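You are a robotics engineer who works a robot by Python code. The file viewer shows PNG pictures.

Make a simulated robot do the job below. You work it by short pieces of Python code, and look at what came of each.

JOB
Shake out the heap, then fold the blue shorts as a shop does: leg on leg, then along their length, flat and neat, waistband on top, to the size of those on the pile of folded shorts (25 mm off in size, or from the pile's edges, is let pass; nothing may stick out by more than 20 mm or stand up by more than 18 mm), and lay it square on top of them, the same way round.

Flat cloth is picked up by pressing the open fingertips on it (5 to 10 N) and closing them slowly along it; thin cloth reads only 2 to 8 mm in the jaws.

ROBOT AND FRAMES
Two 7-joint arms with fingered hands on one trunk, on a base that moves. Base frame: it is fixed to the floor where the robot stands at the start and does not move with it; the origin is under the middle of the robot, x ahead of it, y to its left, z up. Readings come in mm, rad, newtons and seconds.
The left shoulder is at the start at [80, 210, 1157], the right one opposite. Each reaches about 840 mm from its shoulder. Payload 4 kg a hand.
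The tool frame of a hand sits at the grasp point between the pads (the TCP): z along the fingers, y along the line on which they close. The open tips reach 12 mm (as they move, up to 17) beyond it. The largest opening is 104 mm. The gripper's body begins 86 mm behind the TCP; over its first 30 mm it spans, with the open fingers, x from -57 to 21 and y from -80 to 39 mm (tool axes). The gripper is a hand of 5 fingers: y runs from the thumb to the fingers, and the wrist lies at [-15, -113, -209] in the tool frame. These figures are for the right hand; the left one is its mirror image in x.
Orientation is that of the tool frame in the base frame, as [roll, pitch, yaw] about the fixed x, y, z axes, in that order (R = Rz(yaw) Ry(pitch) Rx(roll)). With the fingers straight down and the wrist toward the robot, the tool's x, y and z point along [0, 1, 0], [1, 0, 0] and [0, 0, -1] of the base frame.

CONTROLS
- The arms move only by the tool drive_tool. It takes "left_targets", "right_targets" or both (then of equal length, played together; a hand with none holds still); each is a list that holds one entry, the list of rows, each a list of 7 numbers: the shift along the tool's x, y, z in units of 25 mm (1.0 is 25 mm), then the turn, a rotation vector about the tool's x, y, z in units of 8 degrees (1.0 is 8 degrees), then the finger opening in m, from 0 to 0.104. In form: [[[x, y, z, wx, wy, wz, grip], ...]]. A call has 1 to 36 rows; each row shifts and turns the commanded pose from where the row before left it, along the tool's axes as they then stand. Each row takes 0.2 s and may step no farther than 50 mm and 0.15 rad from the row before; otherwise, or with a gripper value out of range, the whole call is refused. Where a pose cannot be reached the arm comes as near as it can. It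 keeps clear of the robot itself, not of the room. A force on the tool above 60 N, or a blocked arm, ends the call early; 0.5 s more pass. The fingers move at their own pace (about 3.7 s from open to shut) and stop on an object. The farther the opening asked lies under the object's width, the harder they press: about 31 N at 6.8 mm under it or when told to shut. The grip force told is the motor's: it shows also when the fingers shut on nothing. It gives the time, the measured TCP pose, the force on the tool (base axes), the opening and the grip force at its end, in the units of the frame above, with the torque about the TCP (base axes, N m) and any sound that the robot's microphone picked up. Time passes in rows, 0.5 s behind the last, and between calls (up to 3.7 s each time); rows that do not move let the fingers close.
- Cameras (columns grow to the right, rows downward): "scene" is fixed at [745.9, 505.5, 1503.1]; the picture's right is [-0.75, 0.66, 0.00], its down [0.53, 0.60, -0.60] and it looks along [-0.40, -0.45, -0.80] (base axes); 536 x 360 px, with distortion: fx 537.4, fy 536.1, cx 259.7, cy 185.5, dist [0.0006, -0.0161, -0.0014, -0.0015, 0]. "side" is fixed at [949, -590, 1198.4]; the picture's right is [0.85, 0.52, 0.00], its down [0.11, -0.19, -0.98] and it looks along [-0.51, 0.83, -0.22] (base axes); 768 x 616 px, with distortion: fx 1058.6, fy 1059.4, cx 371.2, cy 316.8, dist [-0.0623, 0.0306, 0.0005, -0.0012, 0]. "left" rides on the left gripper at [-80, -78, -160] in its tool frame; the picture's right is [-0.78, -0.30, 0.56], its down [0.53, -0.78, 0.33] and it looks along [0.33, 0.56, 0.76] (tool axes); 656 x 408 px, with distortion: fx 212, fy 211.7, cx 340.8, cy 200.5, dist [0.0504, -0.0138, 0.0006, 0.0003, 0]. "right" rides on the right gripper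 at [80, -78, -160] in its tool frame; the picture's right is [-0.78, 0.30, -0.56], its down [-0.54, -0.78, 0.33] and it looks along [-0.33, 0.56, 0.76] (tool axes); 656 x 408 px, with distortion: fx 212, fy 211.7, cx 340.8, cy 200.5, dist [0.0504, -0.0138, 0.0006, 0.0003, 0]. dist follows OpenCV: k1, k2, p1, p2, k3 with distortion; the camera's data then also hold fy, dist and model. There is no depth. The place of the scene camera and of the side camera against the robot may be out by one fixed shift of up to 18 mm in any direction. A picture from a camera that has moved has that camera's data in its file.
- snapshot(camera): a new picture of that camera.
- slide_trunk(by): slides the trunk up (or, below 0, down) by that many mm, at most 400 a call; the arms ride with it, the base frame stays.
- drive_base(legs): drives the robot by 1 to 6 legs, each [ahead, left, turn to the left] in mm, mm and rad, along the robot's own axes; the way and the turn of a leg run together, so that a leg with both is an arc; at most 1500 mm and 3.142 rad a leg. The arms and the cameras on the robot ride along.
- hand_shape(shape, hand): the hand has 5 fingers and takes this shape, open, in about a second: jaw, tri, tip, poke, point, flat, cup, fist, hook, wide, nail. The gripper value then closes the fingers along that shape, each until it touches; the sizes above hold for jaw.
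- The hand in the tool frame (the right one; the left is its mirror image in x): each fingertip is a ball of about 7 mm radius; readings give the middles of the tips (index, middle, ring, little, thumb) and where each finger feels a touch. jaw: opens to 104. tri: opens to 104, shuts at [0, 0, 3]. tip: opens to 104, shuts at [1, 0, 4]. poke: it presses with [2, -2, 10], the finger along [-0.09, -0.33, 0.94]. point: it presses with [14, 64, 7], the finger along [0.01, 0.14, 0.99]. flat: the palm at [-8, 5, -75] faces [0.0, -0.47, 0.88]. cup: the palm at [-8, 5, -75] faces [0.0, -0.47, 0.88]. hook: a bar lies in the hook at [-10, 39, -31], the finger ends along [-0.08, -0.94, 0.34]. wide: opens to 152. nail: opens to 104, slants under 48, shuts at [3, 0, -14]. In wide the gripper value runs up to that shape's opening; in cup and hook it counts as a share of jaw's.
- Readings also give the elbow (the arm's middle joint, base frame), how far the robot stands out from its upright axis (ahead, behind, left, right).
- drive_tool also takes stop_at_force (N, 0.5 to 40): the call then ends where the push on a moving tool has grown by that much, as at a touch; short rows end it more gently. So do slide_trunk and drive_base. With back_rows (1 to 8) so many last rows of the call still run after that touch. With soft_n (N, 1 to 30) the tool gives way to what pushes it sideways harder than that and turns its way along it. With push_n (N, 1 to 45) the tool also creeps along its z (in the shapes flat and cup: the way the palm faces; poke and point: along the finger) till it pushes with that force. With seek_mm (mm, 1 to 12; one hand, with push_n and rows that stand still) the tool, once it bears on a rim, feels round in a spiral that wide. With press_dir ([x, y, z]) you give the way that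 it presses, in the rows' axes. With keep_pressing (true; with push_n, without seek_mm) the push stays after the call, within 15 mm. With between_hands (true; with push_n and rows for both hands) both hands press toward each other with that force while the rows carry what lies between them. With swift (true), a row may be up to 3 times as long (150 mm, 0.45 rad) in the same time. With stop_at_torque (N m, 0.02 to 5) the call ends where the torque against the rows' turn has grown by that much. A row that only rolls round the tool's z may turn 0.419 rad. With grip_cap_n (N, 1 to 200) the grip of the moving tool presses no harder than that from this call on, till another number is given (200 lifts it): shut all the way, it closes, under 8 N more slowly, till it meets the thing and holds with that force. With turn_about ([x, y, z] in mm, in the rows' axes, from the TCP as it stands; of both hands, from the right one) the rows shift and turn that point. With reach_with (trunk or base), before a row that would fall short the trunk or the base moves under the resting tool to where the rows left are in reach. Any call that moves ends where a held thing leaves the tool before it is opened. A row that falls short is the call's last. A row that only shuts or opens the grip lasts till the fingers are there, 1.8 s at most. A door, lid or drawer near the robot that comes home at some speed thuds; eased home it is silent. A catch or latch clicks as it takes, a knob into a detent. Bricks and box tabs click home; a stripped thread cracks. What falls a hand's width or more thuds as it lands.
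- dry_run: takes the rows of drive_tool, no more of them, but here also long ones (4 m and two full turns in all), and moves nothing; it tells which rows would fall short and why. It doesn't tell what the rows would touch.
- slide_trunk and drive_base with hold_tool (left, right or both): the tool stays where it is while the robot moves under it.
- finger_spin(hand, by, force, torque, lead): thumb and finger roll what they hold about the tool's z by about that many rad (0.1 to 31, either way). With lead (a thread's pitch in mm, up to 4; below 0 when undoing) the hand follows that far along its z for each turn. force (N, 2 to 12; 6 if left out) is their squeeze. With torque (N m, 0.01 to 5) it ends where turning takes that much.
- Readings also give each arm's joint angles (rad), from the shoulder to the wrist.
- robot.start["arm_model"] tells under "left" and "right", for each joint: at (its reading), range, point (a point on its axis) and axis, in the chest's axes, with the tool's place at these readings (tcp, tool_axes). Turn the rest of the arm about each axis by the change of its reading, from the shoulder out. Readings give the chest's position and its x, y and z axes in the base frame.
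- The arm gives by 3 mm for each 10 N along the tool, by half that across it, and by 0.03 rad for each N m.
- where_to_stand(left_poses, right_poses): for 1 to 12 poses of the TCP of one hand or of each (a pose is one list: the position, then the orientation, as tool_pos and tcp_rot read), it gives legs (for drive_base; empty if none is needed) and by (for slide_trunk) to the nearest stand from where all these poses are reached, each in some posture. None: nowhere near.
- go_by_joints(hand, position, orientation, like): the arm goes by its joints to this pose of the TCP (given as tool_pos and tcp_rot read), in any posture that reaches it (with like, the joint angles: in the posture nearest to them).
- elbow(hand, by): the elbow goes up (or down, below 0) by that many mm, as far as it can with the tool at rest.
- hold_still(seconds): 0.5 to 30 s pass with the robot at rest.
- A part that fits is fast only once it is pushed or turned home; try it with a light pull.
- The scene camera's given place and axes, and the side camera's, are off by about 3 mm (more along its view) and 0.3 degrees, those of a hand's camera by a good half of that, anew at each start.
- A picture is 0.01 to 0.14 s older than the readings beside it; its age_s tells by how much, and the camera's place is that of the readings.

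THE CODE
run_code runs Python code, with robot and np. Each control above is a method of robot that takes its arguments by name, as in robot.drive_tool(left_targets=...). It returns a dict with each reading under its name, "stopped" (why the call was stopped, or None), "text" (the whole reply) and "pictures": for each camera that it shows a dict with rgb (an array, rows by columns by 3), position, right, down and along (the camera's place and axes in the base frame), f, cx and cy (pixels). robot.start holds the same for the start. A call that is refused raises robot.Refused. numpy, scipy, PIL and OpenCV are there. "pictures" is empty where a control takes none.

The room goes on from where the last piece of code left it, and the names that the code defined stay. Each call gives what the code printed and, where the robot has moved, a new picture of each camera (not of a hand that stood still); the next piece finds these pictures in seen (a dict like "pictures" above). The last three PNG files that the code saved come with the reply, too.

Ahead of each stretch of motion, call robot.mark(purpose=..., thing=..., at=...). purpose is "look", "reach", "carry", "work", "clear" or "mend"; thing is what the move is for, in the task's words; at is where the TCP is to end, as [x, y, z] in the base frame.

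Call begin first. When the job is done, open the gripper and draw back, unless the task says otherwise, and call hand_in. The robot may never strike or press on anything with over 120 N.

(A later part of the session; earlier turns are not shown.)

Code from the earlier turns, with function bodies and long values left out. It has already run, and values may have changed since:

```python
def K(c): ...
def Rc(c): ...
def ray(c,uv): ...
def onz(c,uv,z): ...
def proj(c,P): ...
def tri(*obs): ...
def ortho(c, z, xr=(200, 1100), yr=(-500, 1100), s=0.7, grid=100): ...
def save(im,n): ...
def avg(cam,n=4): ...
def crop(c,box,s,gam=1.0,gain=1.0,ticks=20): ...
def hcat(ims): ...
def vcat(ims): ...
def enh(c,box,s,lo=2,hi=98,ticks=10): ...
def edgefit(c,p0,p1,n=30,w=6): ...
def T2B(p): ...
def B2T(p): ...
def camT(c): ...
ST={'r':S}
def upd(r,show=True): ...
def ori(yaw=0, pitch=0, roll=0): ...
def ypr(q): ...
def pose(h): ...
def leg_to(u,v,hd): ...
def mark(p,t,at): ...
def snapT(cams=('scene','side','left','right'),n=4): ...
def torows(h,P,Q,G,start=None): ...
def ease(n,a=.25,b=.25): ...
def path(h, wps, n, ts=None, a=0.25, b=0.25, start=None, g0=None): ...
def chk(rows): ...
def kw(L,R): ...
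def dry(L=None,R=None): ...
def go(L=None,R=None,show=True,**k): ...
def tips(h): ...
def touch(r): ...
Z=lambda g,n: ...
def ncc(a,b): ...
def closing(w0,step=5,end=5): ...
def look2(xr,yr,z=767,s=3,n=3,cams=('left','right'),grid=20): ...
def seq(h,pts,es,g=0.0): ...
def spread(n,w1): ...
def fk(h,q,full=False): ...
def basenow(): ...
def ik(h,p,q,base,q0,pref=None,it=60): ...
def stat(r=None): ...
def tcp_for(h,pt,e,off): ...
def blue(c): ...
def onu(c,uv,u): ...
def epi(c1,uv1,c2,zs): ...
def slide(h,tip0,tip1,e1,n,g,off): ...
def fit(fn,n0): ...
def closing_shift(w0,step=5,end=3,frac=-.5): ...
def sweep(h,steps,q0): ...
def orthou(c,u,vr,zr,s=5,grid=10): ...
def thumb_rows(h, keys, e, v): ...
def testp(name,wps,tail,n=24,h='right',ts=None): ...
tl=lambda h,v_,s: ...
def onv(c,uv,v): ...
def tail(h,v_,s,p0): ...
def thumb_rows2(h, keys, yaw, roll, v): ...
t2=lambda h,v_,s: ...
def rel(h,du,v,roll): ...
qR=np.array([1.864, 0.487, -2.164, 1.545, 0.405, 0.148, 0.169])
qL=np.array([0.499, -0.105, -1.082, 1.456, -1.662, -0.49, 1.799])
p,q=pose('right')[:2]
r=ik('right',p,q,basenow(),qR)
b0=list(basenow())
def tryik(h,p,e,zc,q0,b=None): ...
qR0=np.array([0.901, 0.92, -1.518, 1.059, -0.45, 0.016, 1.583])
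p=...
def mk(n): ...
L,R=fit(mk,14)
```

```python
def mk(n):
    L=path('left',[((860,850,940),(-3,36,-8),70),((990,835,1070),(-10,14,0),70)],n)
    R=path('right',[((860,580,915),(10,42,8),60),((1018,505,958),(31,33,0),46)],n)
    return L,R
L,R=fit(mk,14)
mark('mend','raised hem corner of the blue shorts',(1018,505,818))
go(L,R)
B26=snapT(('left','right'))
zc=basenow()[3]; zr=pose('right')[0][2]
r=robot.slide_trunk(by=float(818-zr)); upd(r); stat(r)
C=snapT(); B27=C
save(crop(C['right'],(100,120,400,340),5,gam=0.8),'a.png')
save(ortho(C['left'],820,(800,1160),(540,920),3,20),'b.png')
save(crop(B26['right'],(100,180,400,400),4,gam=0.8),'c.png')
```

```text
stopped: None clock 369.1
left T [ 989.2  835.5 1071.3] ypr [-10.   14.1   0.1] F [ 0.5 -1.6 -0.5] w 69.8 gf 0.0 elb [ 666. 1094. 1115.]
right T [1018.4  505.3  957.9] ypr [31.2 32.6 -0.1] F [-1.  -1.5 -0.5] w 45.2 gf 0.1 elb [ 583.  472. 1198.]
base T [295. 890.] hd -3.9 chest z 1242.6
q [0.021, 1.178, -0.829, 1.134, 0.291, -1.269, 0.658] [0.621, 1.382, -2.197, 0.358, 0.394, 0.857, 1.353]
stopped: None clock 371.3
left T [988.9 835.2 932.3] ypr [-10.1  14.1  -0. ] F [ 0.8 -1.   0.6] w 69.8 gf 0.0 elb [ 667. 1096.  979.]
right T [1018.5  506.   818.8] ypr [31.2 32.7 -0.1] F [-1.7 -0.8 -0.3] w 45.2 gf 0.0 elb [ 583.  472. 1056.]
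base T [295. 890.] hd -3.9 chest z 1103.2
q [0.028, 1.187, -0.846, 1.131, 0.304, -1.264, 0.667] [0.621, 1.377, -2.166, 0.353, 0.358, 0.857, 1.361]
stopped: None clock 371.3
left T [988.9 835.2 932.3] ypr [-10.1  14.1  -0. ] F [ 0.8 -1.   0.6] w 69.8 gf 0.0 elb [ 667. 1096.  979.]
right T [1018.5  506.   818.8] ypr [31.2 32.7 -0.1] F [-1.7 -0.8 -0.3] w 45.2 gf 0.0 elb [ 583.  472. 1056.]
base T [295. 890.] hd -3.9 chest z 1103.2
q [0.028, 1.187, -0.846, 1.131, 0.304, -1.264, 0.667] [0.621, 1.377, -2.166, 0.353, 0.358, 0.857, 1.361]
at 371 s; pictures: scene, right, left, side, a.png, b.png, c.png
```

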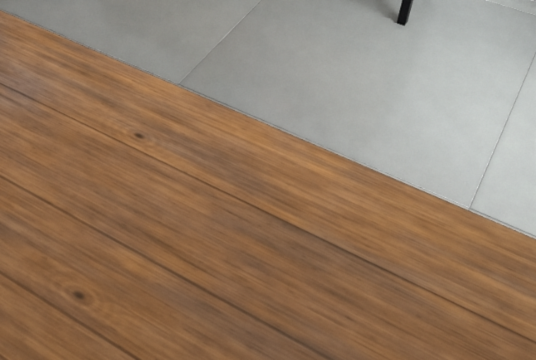

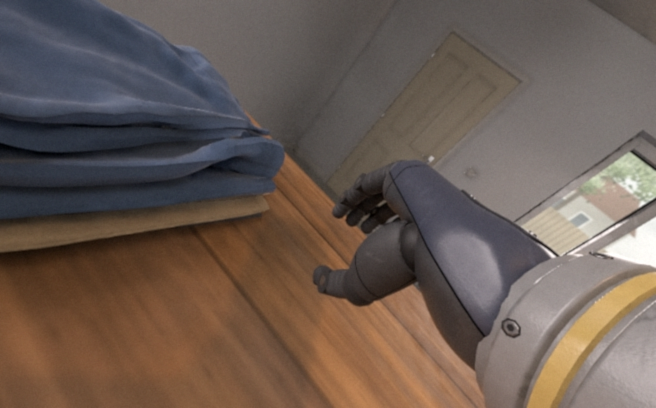

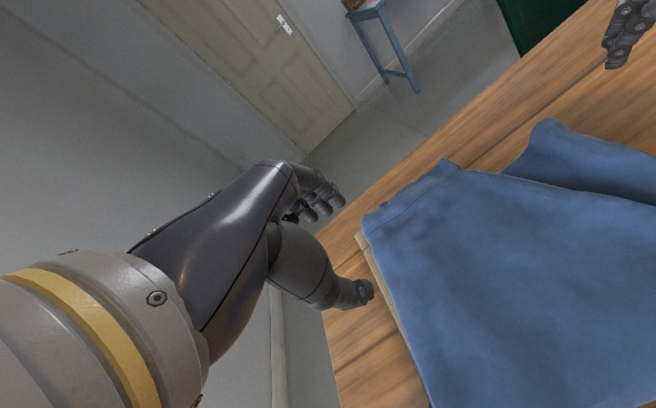

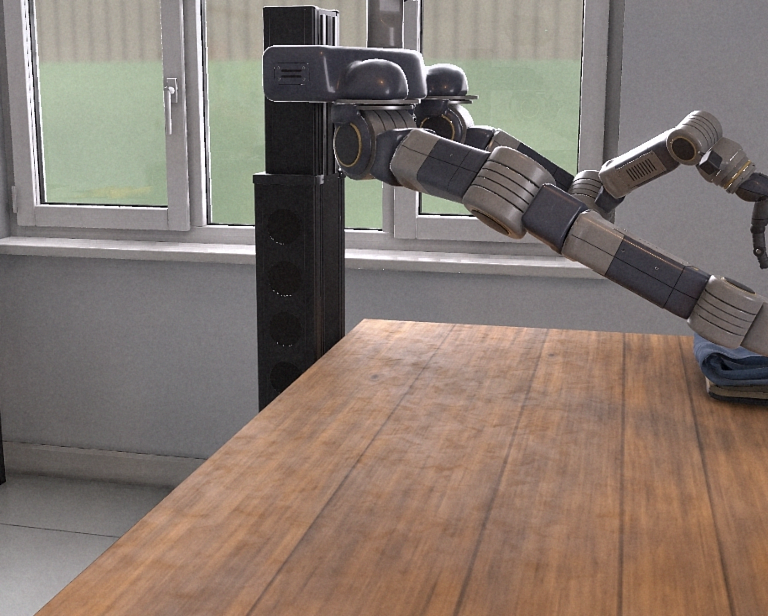

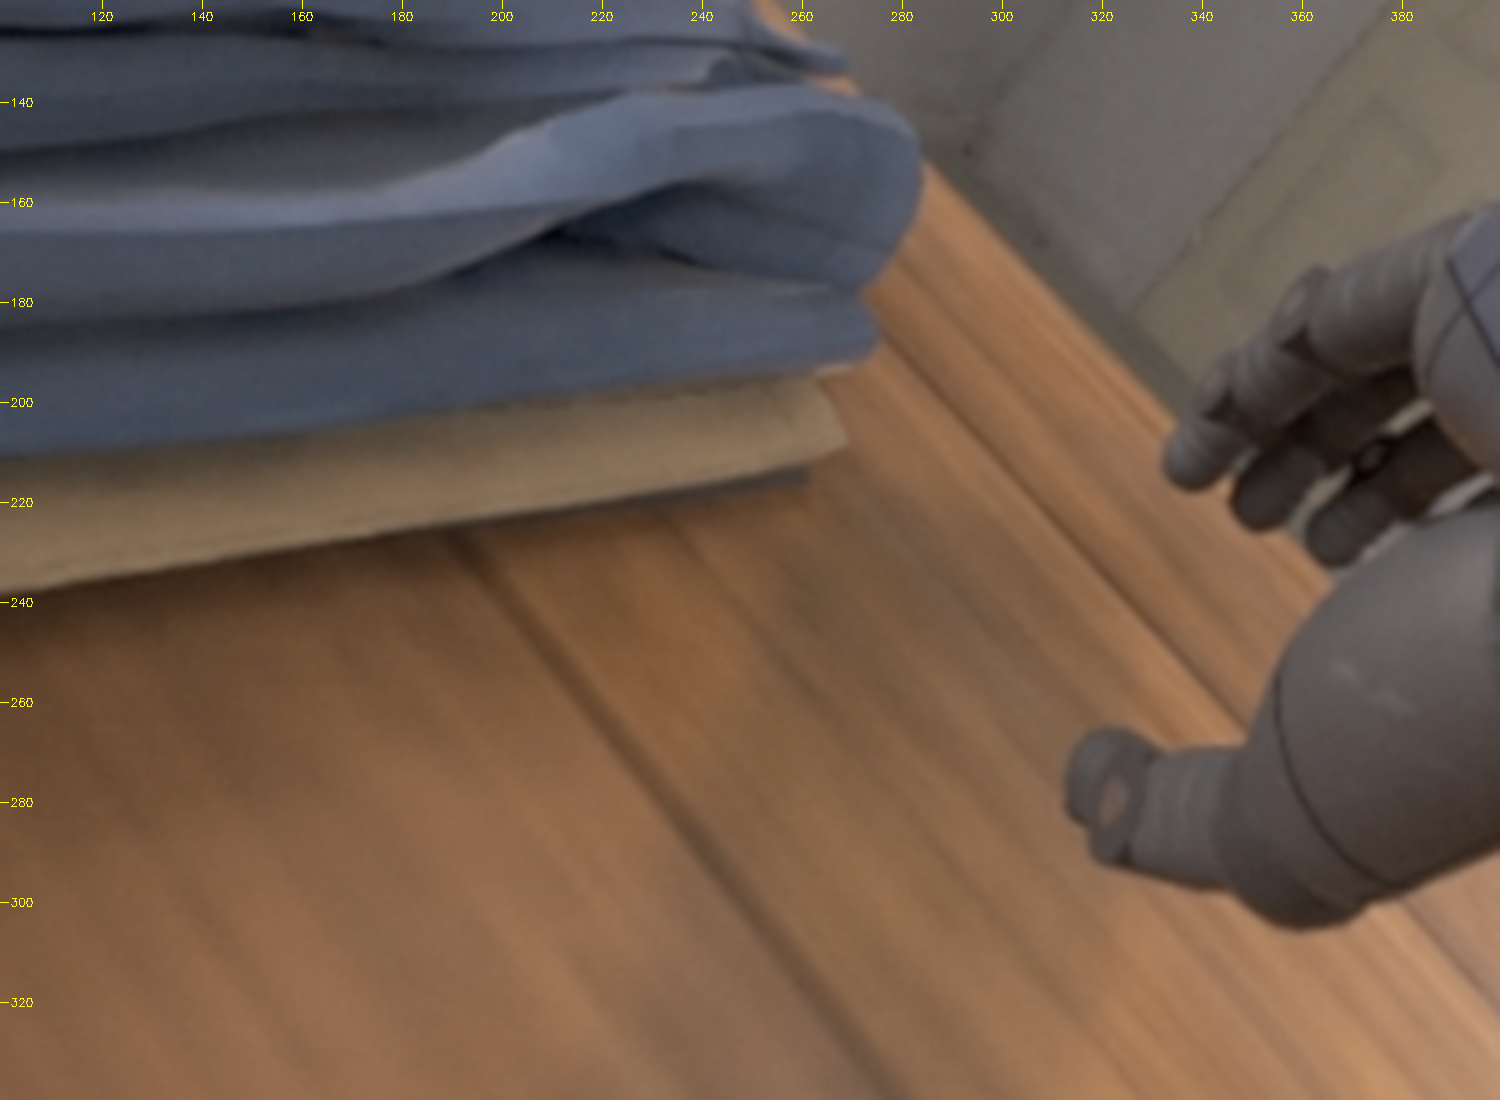

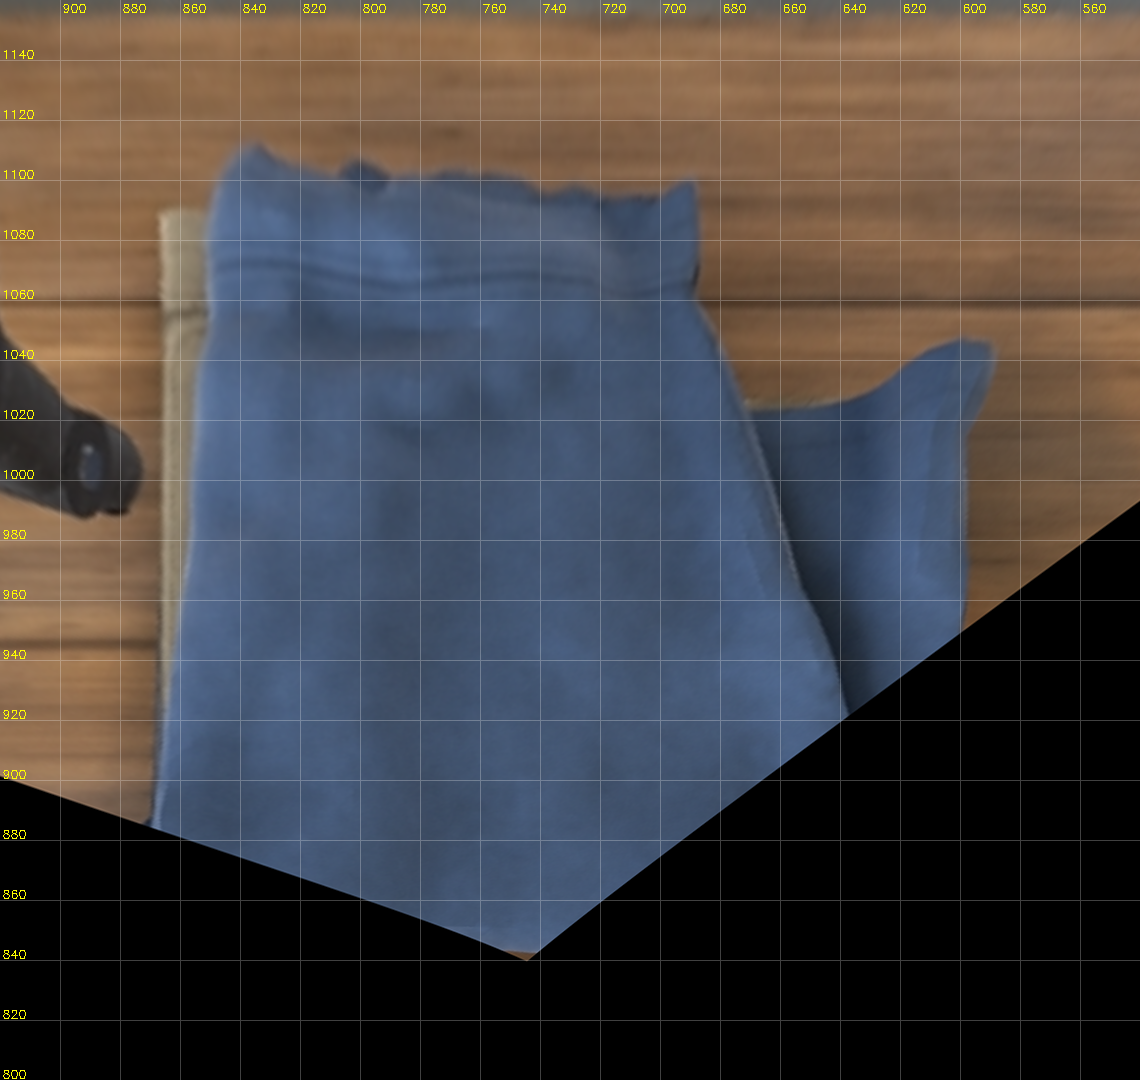

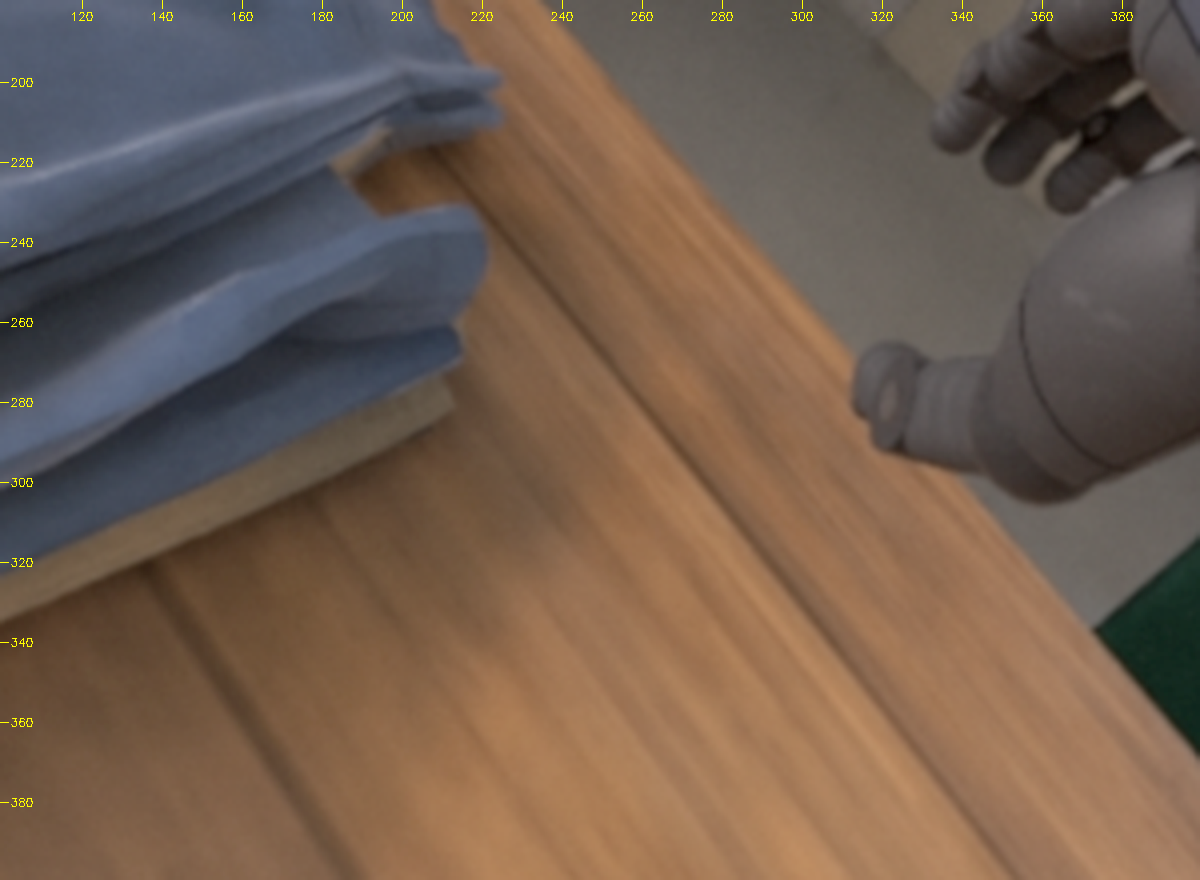

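```python
import cv2
def orthov(c,v,ur,zr,s=5,grid=10,gam=0.7):
    us=np.arange(ur[0],ur[1],1/s); zs=np.arange(zr[1],zr[0],-1/s)
    U,Zz=np.meshgrid(us,zs); P=np.stack([U.ravel(),np.full(U.size,v),Zz.ravel()],1)
    px=proj(c,P)[:,:2].reshape(U.shape+(2,)).astype(np.float32)
    im=cv2.remap(np.ascontiguousarray(c['rgb']).astype(np.float32),px[...,0],px[...,1],cv2.INTER_CUBIC)
    im=(255*np.clip(im/255,0,1)**gam).astype(np.uint8)
    for u in range(int(np.ceil(ur[0]/grid)*grid),int(ur[1]),grid):
        x=int((u-ur[0])*s); cv2.line(im,(x,0),(x,8),(255,255,0),1); cv2.line(im,(x,im.shape[0]-8),(x,im.shape[0]),(255,255,0),1)
        if u%20==0: cv2.putText(im,str(u),(x+2,20),cv2.FONT_HERSHEY_SIMPLEX,0.45,(255,255,0),1)
    for z in range(int(np.ceil(zr[0]/grid)*grid),int(zr[1]),grid):
        y=int((zr[1]-z)*s); cv2.line(im,(0,y),(8,y),(255,255,0),1); cv2.line(im,(im.shape[1]-8,y),(im.shape[1],y),(255,255,0),1)
        cv2.putText(im,str(z),(10,y+4),cv2.FONT_HERSHEY_SIMPLEX,0.45,(255,255,0),1)
    return im
C=snapT(('left','right'),n=10); B27.update(C)
def stretch(im,lo=40,hi=190):
    return np.clip((im.astype(float)-lo)*255/(hi-lo),0,255).astype(np.uint8)
save(vcat([stretch(orthov(C['right'],600,(860,1080),(755,870),6)),stretch(orthov(B26['right'],600,(860,1080),(755,900),6))]),'a.png')
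save(stretch(np.array(crop(C['right'],(170,110,300,220),10,gam=0.7))),'b.png')
save(stretch(np.array(crop(C['left'],(480,90,656,230),7,gam=0.8))),'c.png')
print(C['right']['position'],B26['right']['position'],C['left']['position'])
```

```text
[846.54850311 496.70938372 911.5       ] [ 846.48934733  495.88688716 1050.7       ] [ 862.07858262  775.8610748  1068.8       ]
at 371 s; pictures: a.png, b.png, c.png
```

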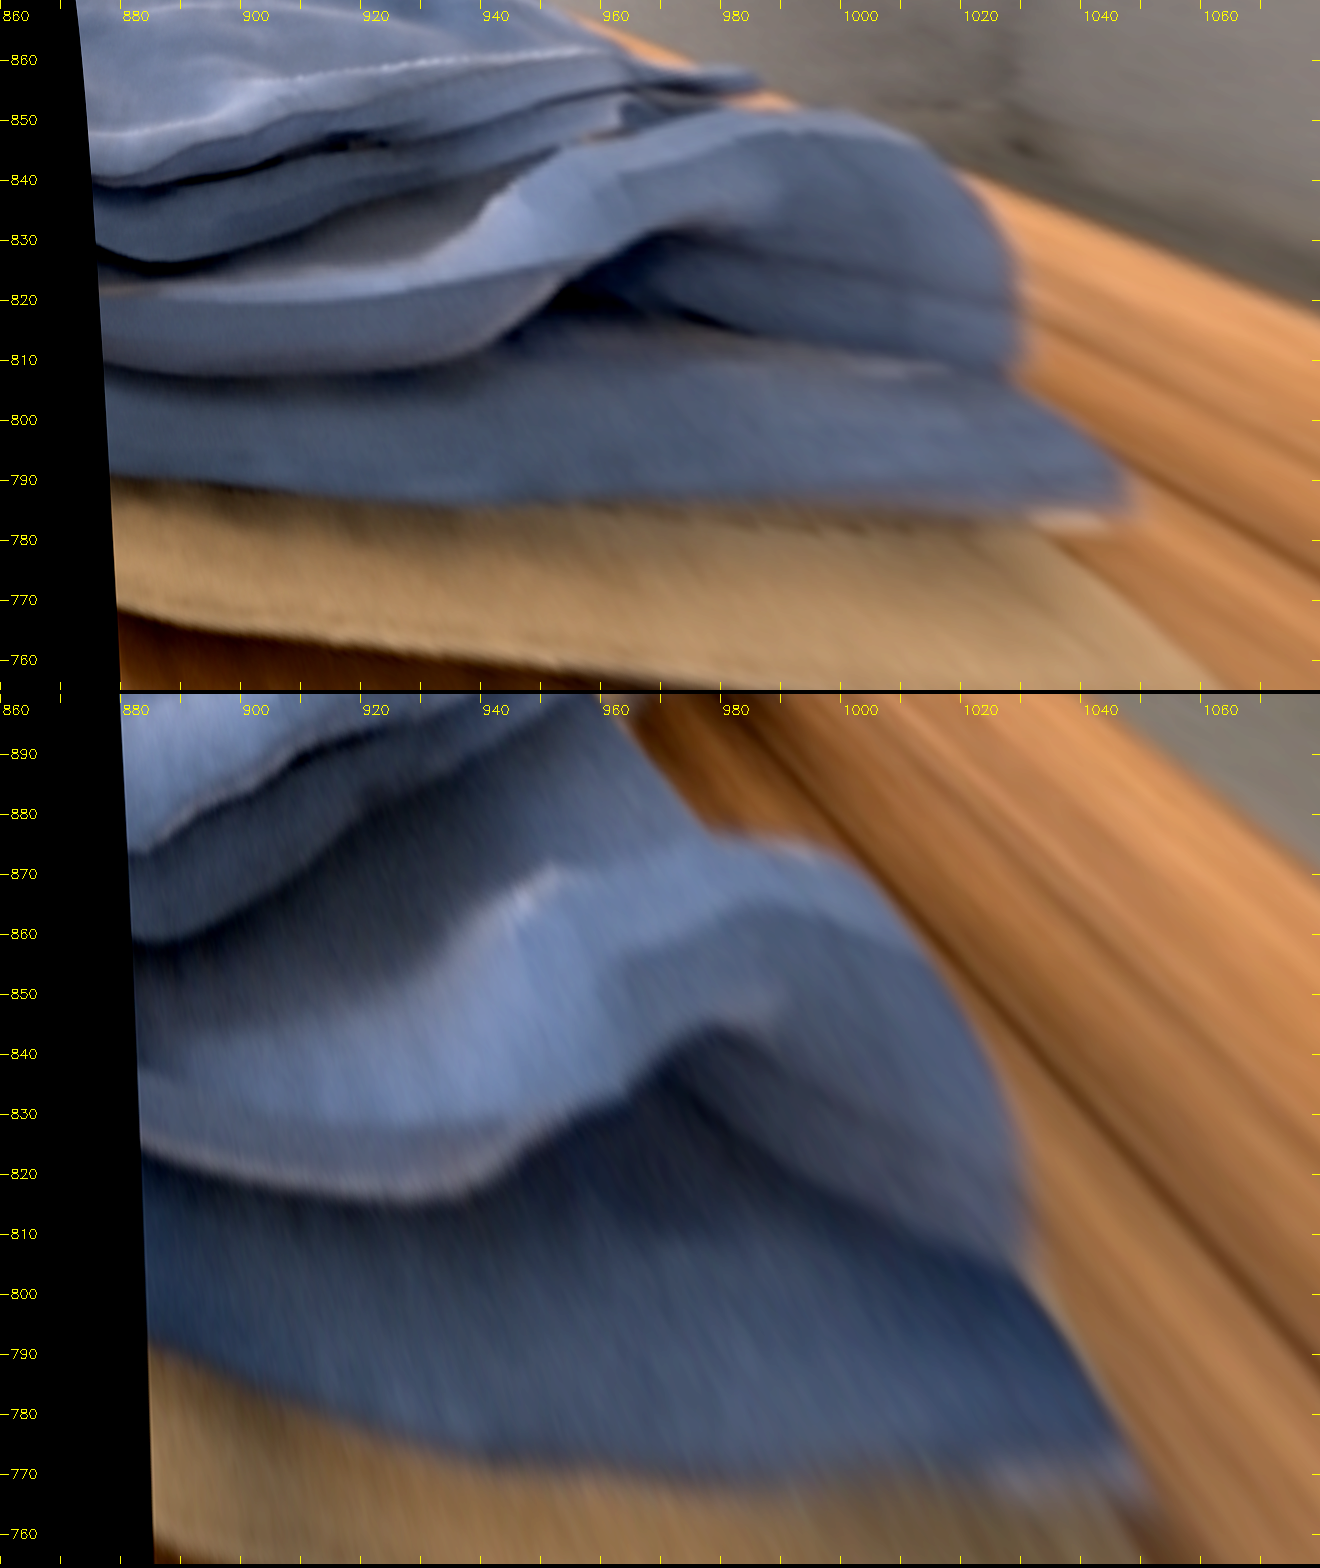

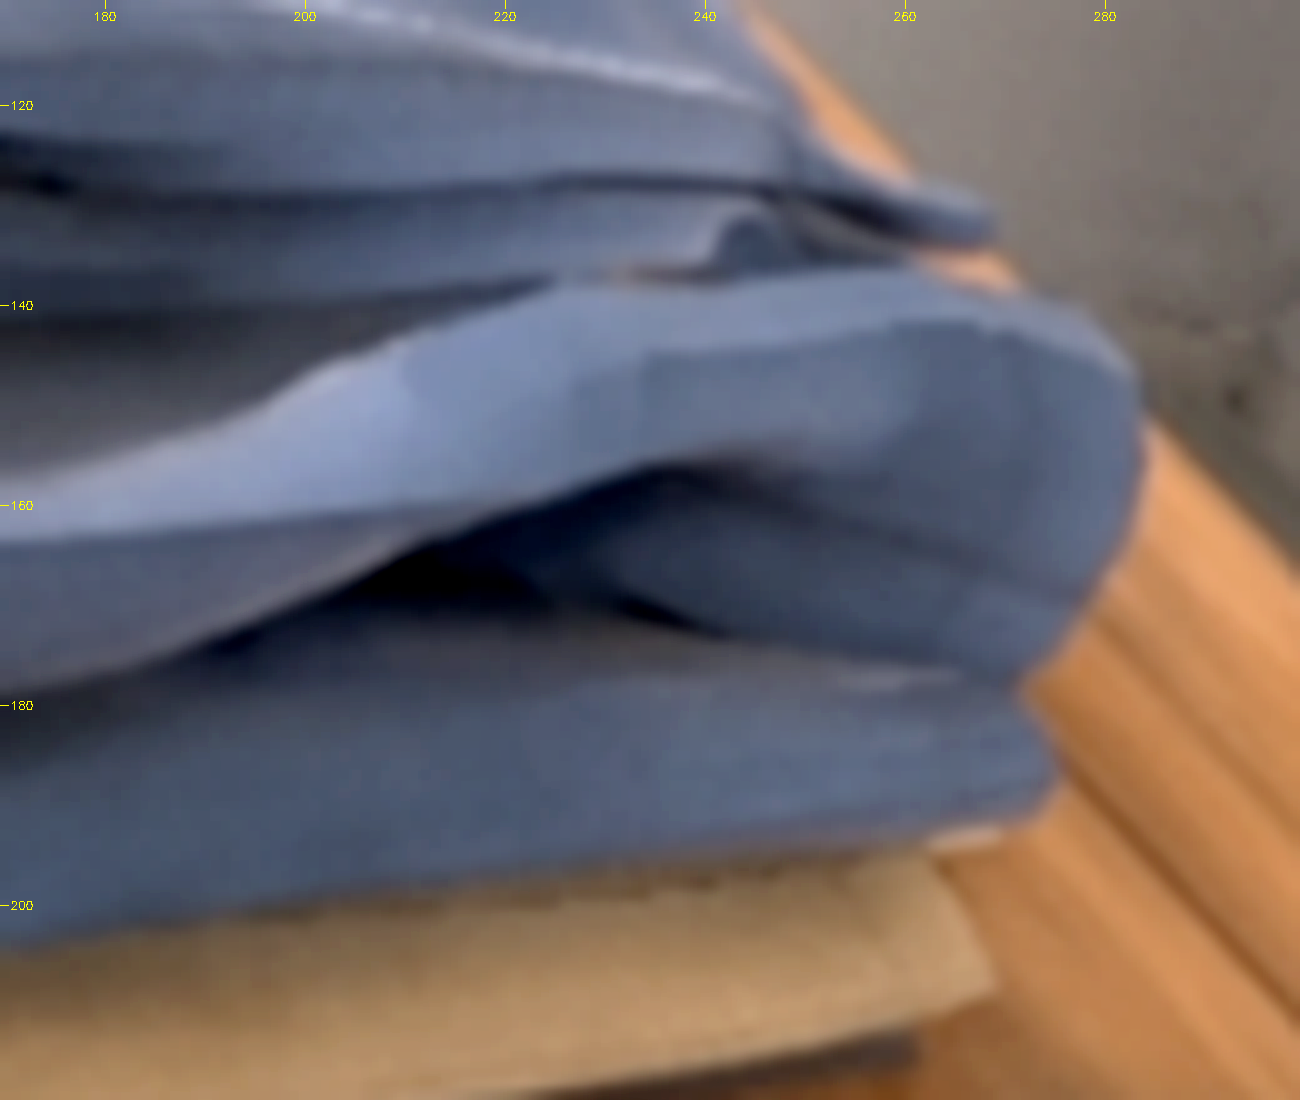

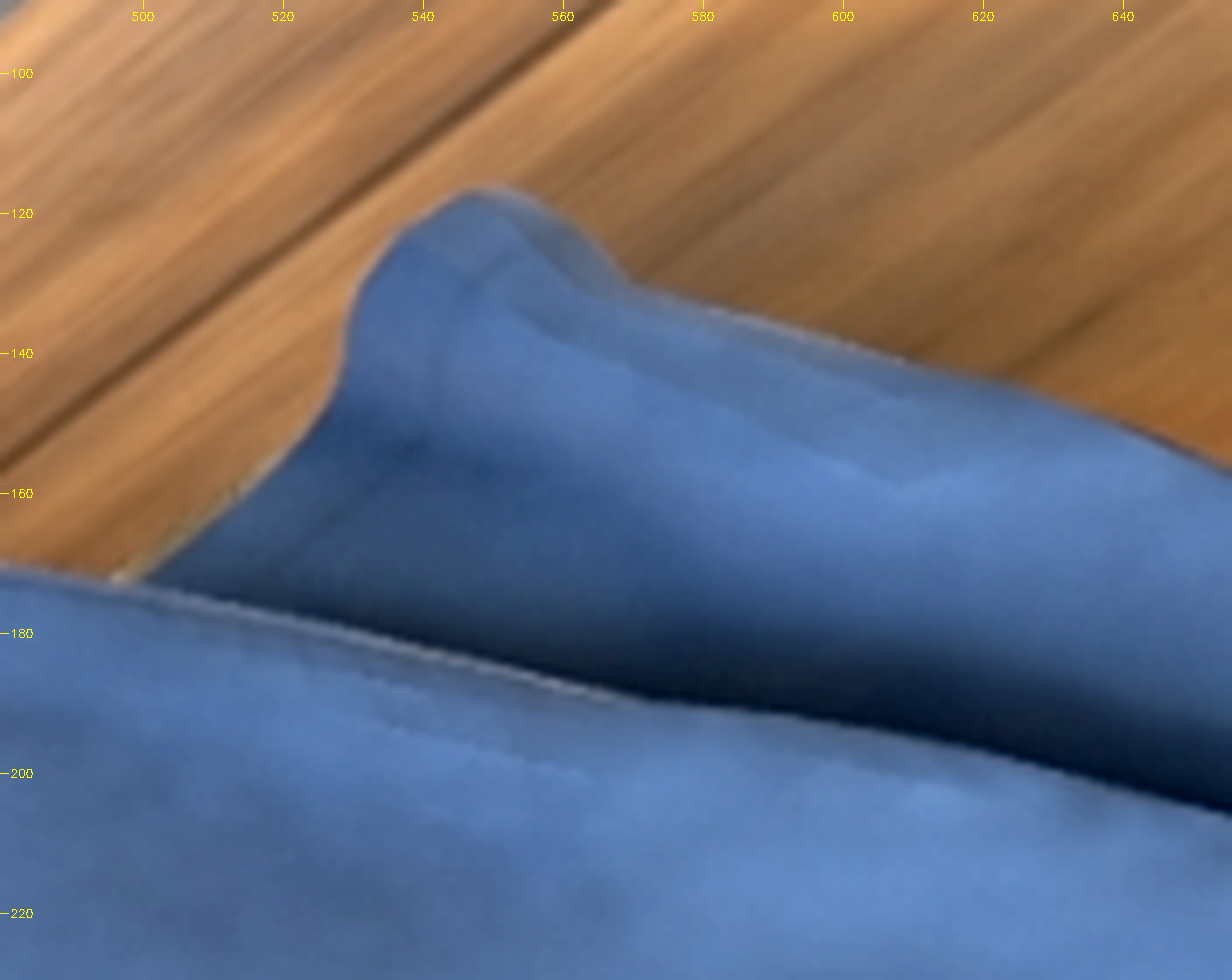

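```python
qR=np.array([0.621, 1.377, -2.166, 0.353, 0.358, 0.857, 1.361])
print('thumb in tool', pose('right')[1].inv().apply(tips('right')-pose('right')[0]).round(1))
def tcp_for(tip,e,w,ez=8):
    return np.array(tip,float)-ori(*e).apply([0,-(8+w/2),ez])
for zc in (1103,1060):
    for tip,e in (((940,570,816),(55,60,0)),((940,570,816),(50,60,0)),((958,610,815),(55,60,0)),((962,645,815),(58,60,0)),((1010,640,815),(45,58,0)),((1055,625,812),(32,52,0))):
        p=tcp_for(tip,e,40); x,err,pts=tryik('right',p,e,zc,qR)
        cam=p+ori(*e).apply([80,-78,-160])
        print(zc,tip,e,'err',round(err,1),x.round(2),'elb',pts[3].round(),'wr',pts[5].round(),'cam',cam.round())
```

```text
thumb in tool [[  6.4  29.8   4.1]
 [-10.7  29.4   4.1]
 [-27.9  30.    0.4]
 [-41.2  32.1 -11.9]
 [ -0.5 -31.2   3.5]]
1103 (940, 570, 816) (55, 60, 0) err 0.6 [ 0.53  1.14 -1.94  0.03  0.49  1.58  1.13] elb [582. 500. 985.] wr [819. 373. 851.] cam [777. 476. 857.]
1103 (940, 570, 816) (50, 60, 0) err 0.5 [ 0.71  1.19 -1.96  0.39  0.48  1.34  1.02] elb [551. 460. 997.] wr [803. 384. 851.] cam [769. 491. 857.]
1103 (958, 610, 815) (55, 60, 0) err 0.2 [ 0.51  1.16 -1.93  0.14  0.49  1.46  1.09] elb [587. 504. 988.] wr [838. 412. 850.] cam [795. 516. 856.]
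1103 (962, 645, 815) (58, 60, 0) err 0.2 [ 0.45  1.16 -1.93  0.15  0.49  1.45  1.08] elb [596. 517. 988.] wr [852. 441. 850.] cam [804. 543. 856.]
1103 (1010, 640, 815) (45, 58, 0) err 0.0 [ 0.48  1.18 -1.88  0.29  0.53  1.13  1.  ] elb [594. 509. 994.] wr [858. 467. 858.] cam [834. 577. 862.]
1103 (1055, 625, 812) (32, 52, 0) err 0.4 [ 0.45  1.22 -1.84  0.36  0.56  0.79  0.97] elb [ 600.  512. 1004.] wr [873. 494. 879.] cam [874. 606. 876.]
1060 (940, 570, 816) (55, 60, 0) err 0.0 [ 0.69  1.27 -1.97  0.36  0.47  1.42  1.12] elb [561. 458. 978.] wr [820. 372. 851.] cam [777. 476. 857.]
1060 (940, 570, 816) (50, 60, 0) err 0.2 [ 0.8   1.29 -1.96  0.57  0.48  1.25  1.05] elb [539. 437. 984.] wr [803. 384. 851.] cam [769. 491. 857.]
1060 (958, 610, 815) (55, 60, 0) err 0.5 [ 0.64  1.27 -1.96  0.42  0.48  1.32  1.09] elb [571. 468. 978.] wr [837. 412. 850.] cam [795. 516. 856.]
1060 (962, 645, 815) (58, 60, 0) err 0.0 [ 0.58  1.27 -1.95  0.42  0.48  1.32  1.09] elb [583. 481. 978.] wr [852. 441. 850.] cam [804. 543. 856.]
1060 (1010, 640, 815) (45, 58, 0) err 0.3 [ 0.58  1.28 -1.9   0.51  0.53  1.01  1.02] elb [584. 481. 980.] wr [858. 467. 858.] cam [834. 577. 862.]
1060 (1055, 625, 812) (32, 52, 0) err 0.3 [ 0.54  1.31 -1.85  0.53  0.55  0.69  1.  ] elb [593. 489. 987.] wr [873. 494. 879.] cam [874. 606. 876.]
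at 371 s; pictures: none, as the robot has not moved
```

```python
def tcp_for(tip,e,w,ez=3.5):
    return np.array(tip,float)-ori(*e).apply([0,-(8.5+w/2),ez])
e=(50,60,0); p=tcp_for((940,570,818),e,40); print(p.round())
R=fit(lambda n: path('right',[((975,530,838),(42,50,0),42),(tuple(p),e,40)],n),10)
dry(None,R)
mark('mend','cuffed hem corner of the blue shorts',tuple(p))
go(None,R)
C=snapT(('left','right'),n=8); B28=C
save(stretch(np.array(crop(C['right'],(170,110,400,320),5.5,gam=0.7))),'a.png')
print(tips('right').round())
```

```text
[947. 579. 844.]
steps [(np.float64(19.5), np.float64(0.078))]
every row is in reach
right fingertips at the last pose, as now bent (base frame): [[721.0, 864.0, 868.0], [737.0, 858.0, 868.0], [752.0, 848.0, 870.0], [761.0, 834.0, 878.0], [715.0, 833.0, 816.0]]
stopped: None clock 373.9
left T [989.3 835.7 931. ] ypr [-9.9 14.1  0. ] F [ 0.8 -1.1  1.3] w 69.8 gf 0.0 elb [ 667. 1096.  978.]
right T [947.1 578.5 843.8] ypr [50.1 60.1 -0.2] F [-1.9 -1.  -0.3] w 41.0 gf 0.0 elb [549. 461. 997.]
base T [295. 890.] hd -3.9 chest z 1103.1
q [0.028, 1.185, -0.846, 1.131, 0.304, -1.262, 0.667] [0.721, 1.187, -1.929, 0.407, 0.45, 1.332, 1.018]
[[953. 595. 865.]
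 [966. 586. 865.]
 [978. 572. 868.]
 [982. 555. 876.]
 [940. 571. 817.]]
at 374 s; pictures: scene, right, side, a.png
```

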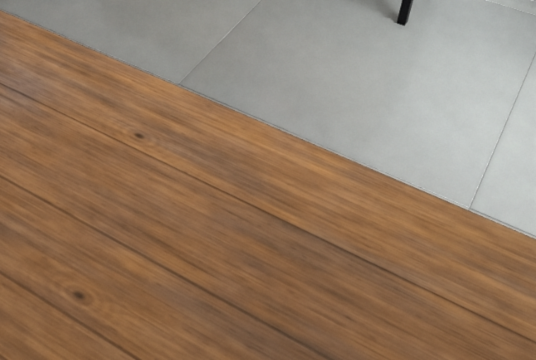

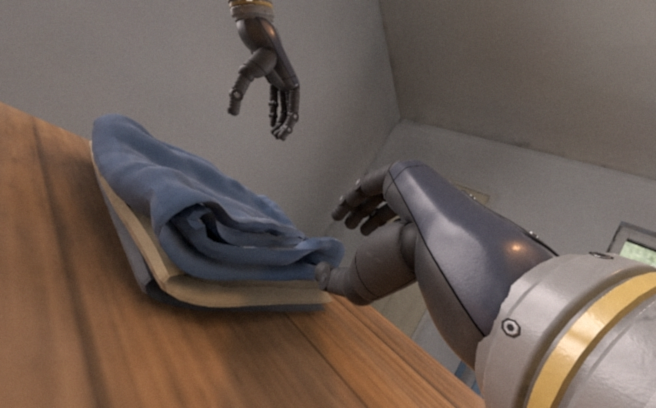

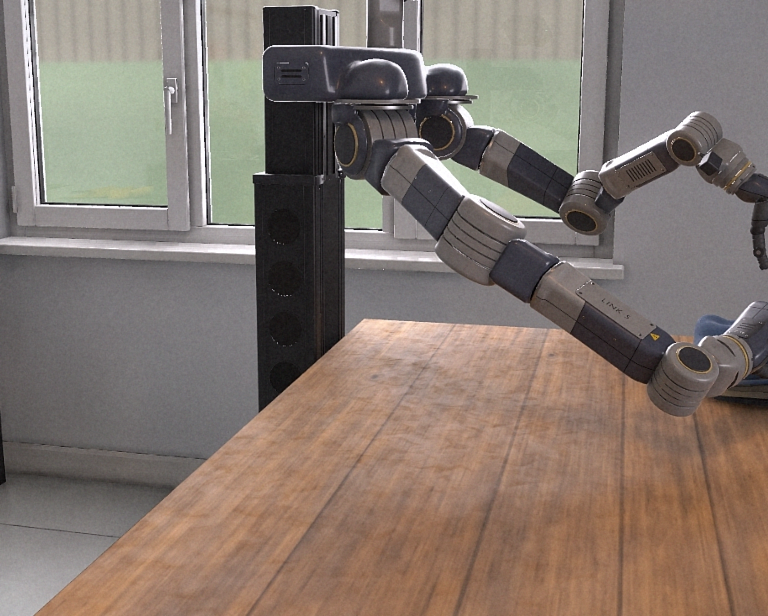

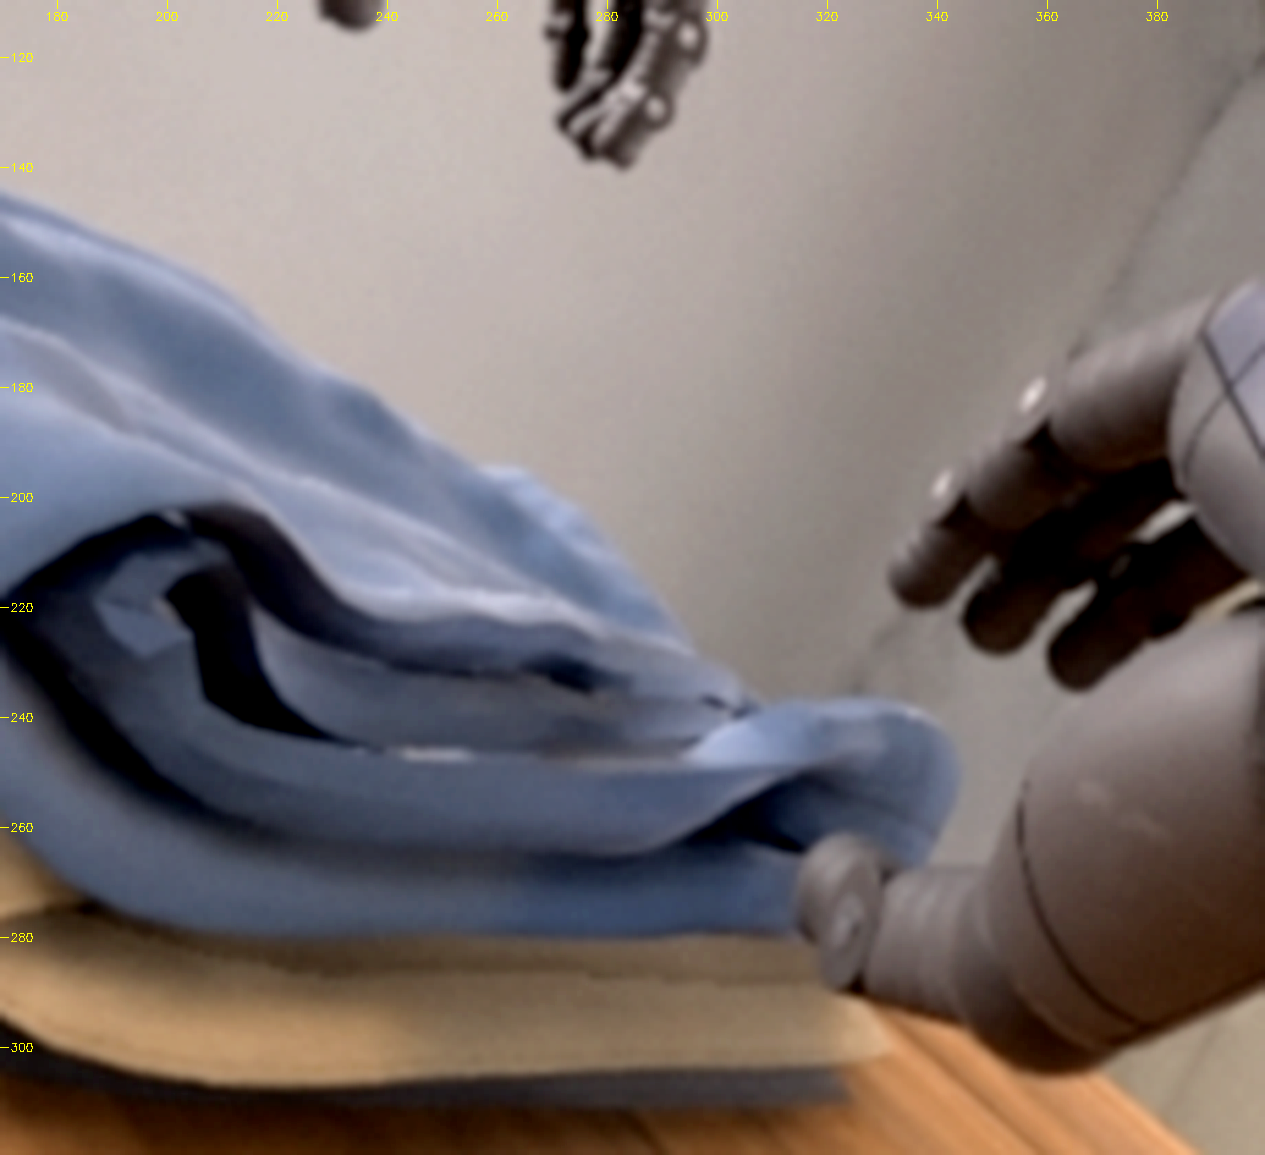

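```python
save(vcat([stretch(orthov(B28['right'],600,(830,1080),(755,870),6)),stretch(orthov(B27['right'],600,(830,1080),(755,870),6))]),'a.png')
for n,a,b in (('arch top',(318,250),(237,155)),('mouth',(288,264),(186,175)),('dark',(303,260),(213,166)),('line end',(339,261),(278,170)),('line mid',(325,254),(255,161)),('lobe',(344,250),(283,157))):
    print(n,tri((B28['right'],a),(B27['right'],b)))
print(B28['right']['position'])
```

```text
arch top (array([988.2, 613.4, 820.5]), [1.6, 1.6])
mouth (array([957.5, 616.6, 796.4]), [0.8, 0.8])
dark (array([975.8, 616.2, 804.7]), [2.0, 2.0])
line end (array([1030.1,  600.2,  817.9]), [0.1, 0.1])
line mid (array([1008.5,  612. ,  817.9]), [0.4, 0.4])
lobe (array([1026.7,  601.4,  833.4]), [0.6, 0.6])
[770.81839418 495.22594156 856.3       ]
at 374 s; pictures: a.png
```

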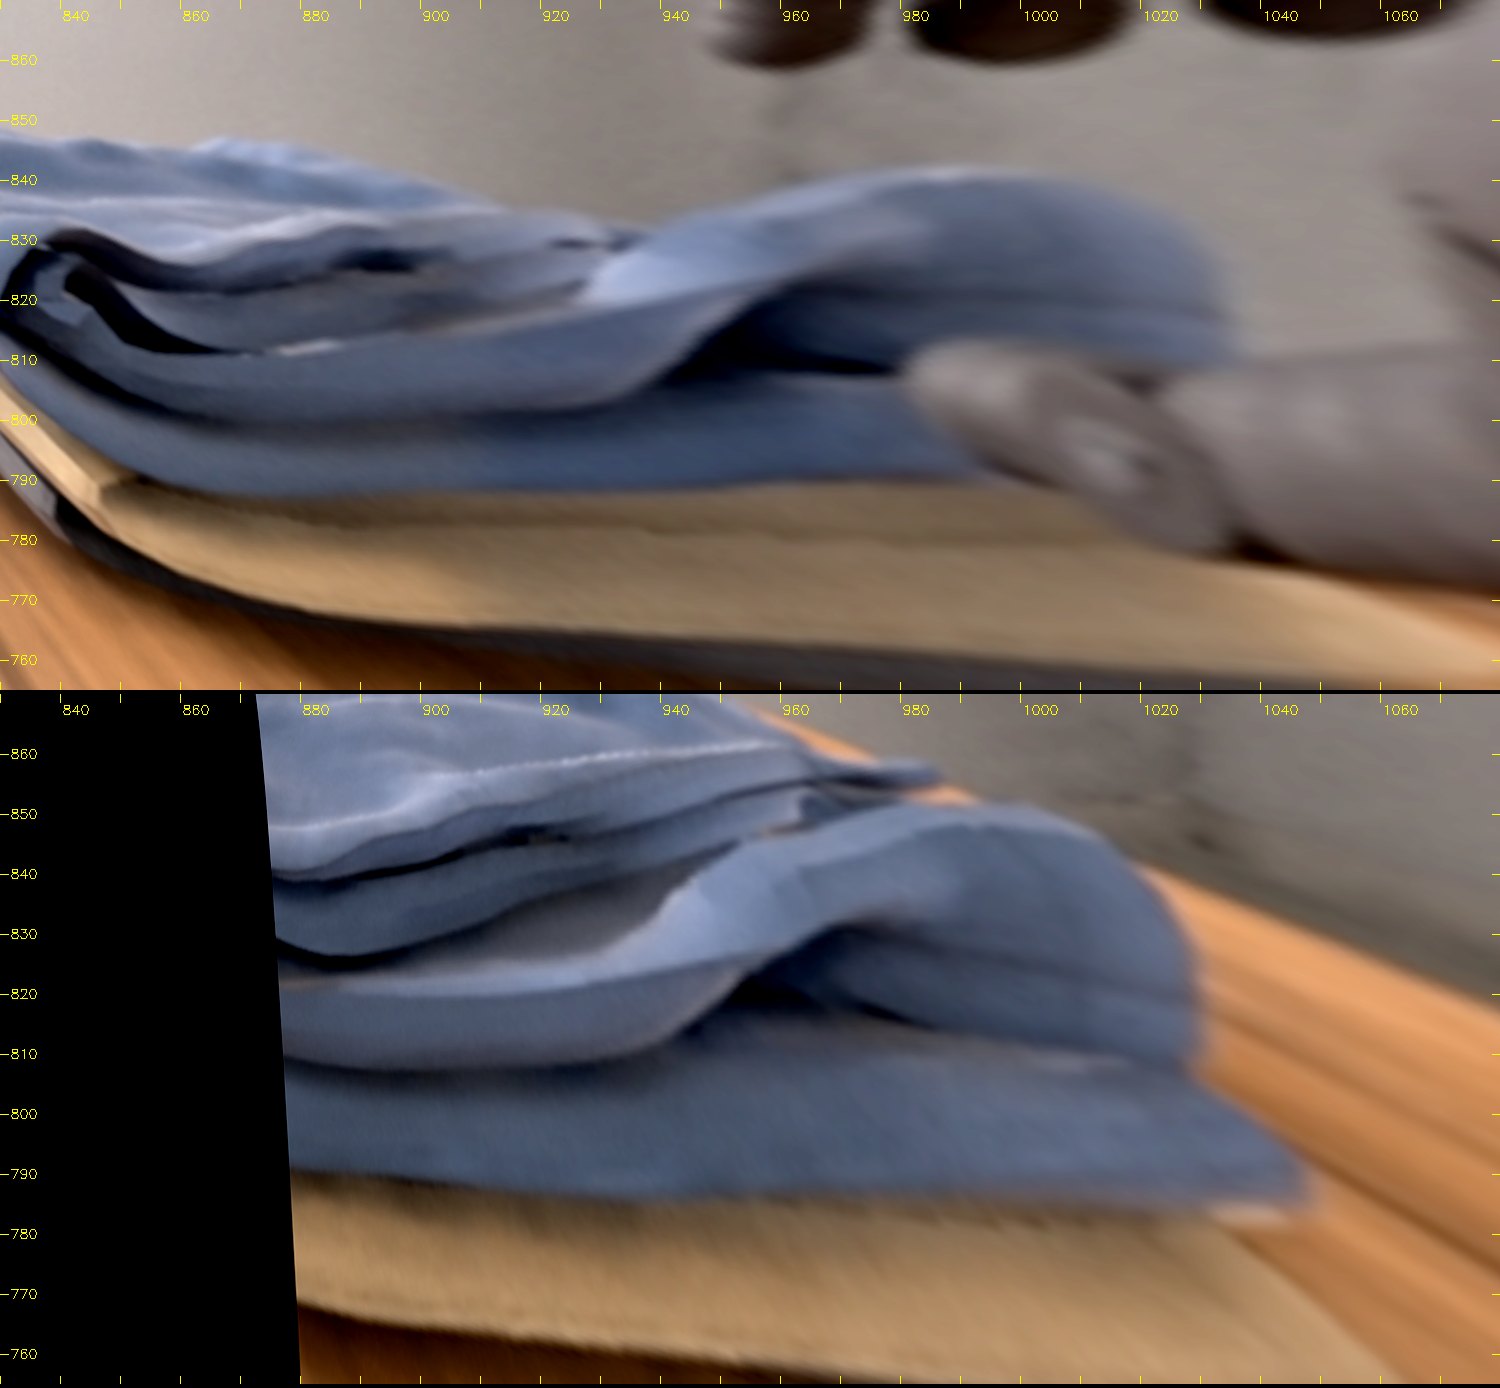

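```python
def tp(tip,e,w): return (tuple(tcp_for(tip,e,w)),e,w)
R=fit(lambda n: path('right',[tp((948,588,814),(50,60,0),40),tp((970,613,812),(50,60,0),40),tp((990,630,812),(47,60,0),40)],n,b=0.15),12)
dry(None,R)
mark('mend','cuffed hem corner of the blue shorts',tuple(tcp_for((990,630,812),(47,60,0),40)))
go(None,R)
C=snapT(('left','right'),n=6); B29=C
save(stretch(np.array(crop(C['right'],(200,150,400,320),6,gam=0.7))),'a.png')
save(stretch(np.array(crop(C['left'],(440,60,656,250),5,gam=0.8))),'c.png')
print(tips('right').round())
```

```text
steps [(np.float64(8.5), np.float64(0.019))]
every row is in reach
right fingertips at the last pose, as now bent (base frame): [[751.0, 935.0, 860.0], [767.0, 928.0, 860.0], [781.0, 918.0, 863.0], [790.0, 904.0, 870.0], [745.0, 907.0, 813.0]]
stopped: None clock 376.6
left T [989.2 835.8 931.1] ypr [-9.9 14.1  0. ] F [ 0.9 -0.8  1.8] w 69.8 gf 0.0 elb [ 667. 1096.  978.]
right T [997.7 638.3 838.2] ypr [47.  60.   0.2] F [-2.2 -1.5  0.1] w 41.0 gf 0.1 elb [582. 502. 987.]
base T [295. 890.] hd -3.9 chest z 1103.1
q [0.028, 1.185, -0.846, 1.131, 0.304, -1.264, 0.667] [0.527, 1.155, -1.847, 0.314, 0.482, 1.204, 0.995]
[[1005.  655.  860.]
 [1017.  644.  859.]
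 [1028.  630.  862.]
 [1032.  613.  870.]
 [ 990.  631.  812.]]
at 377 s; pictures: scene, right, side, a.png, c.png
```

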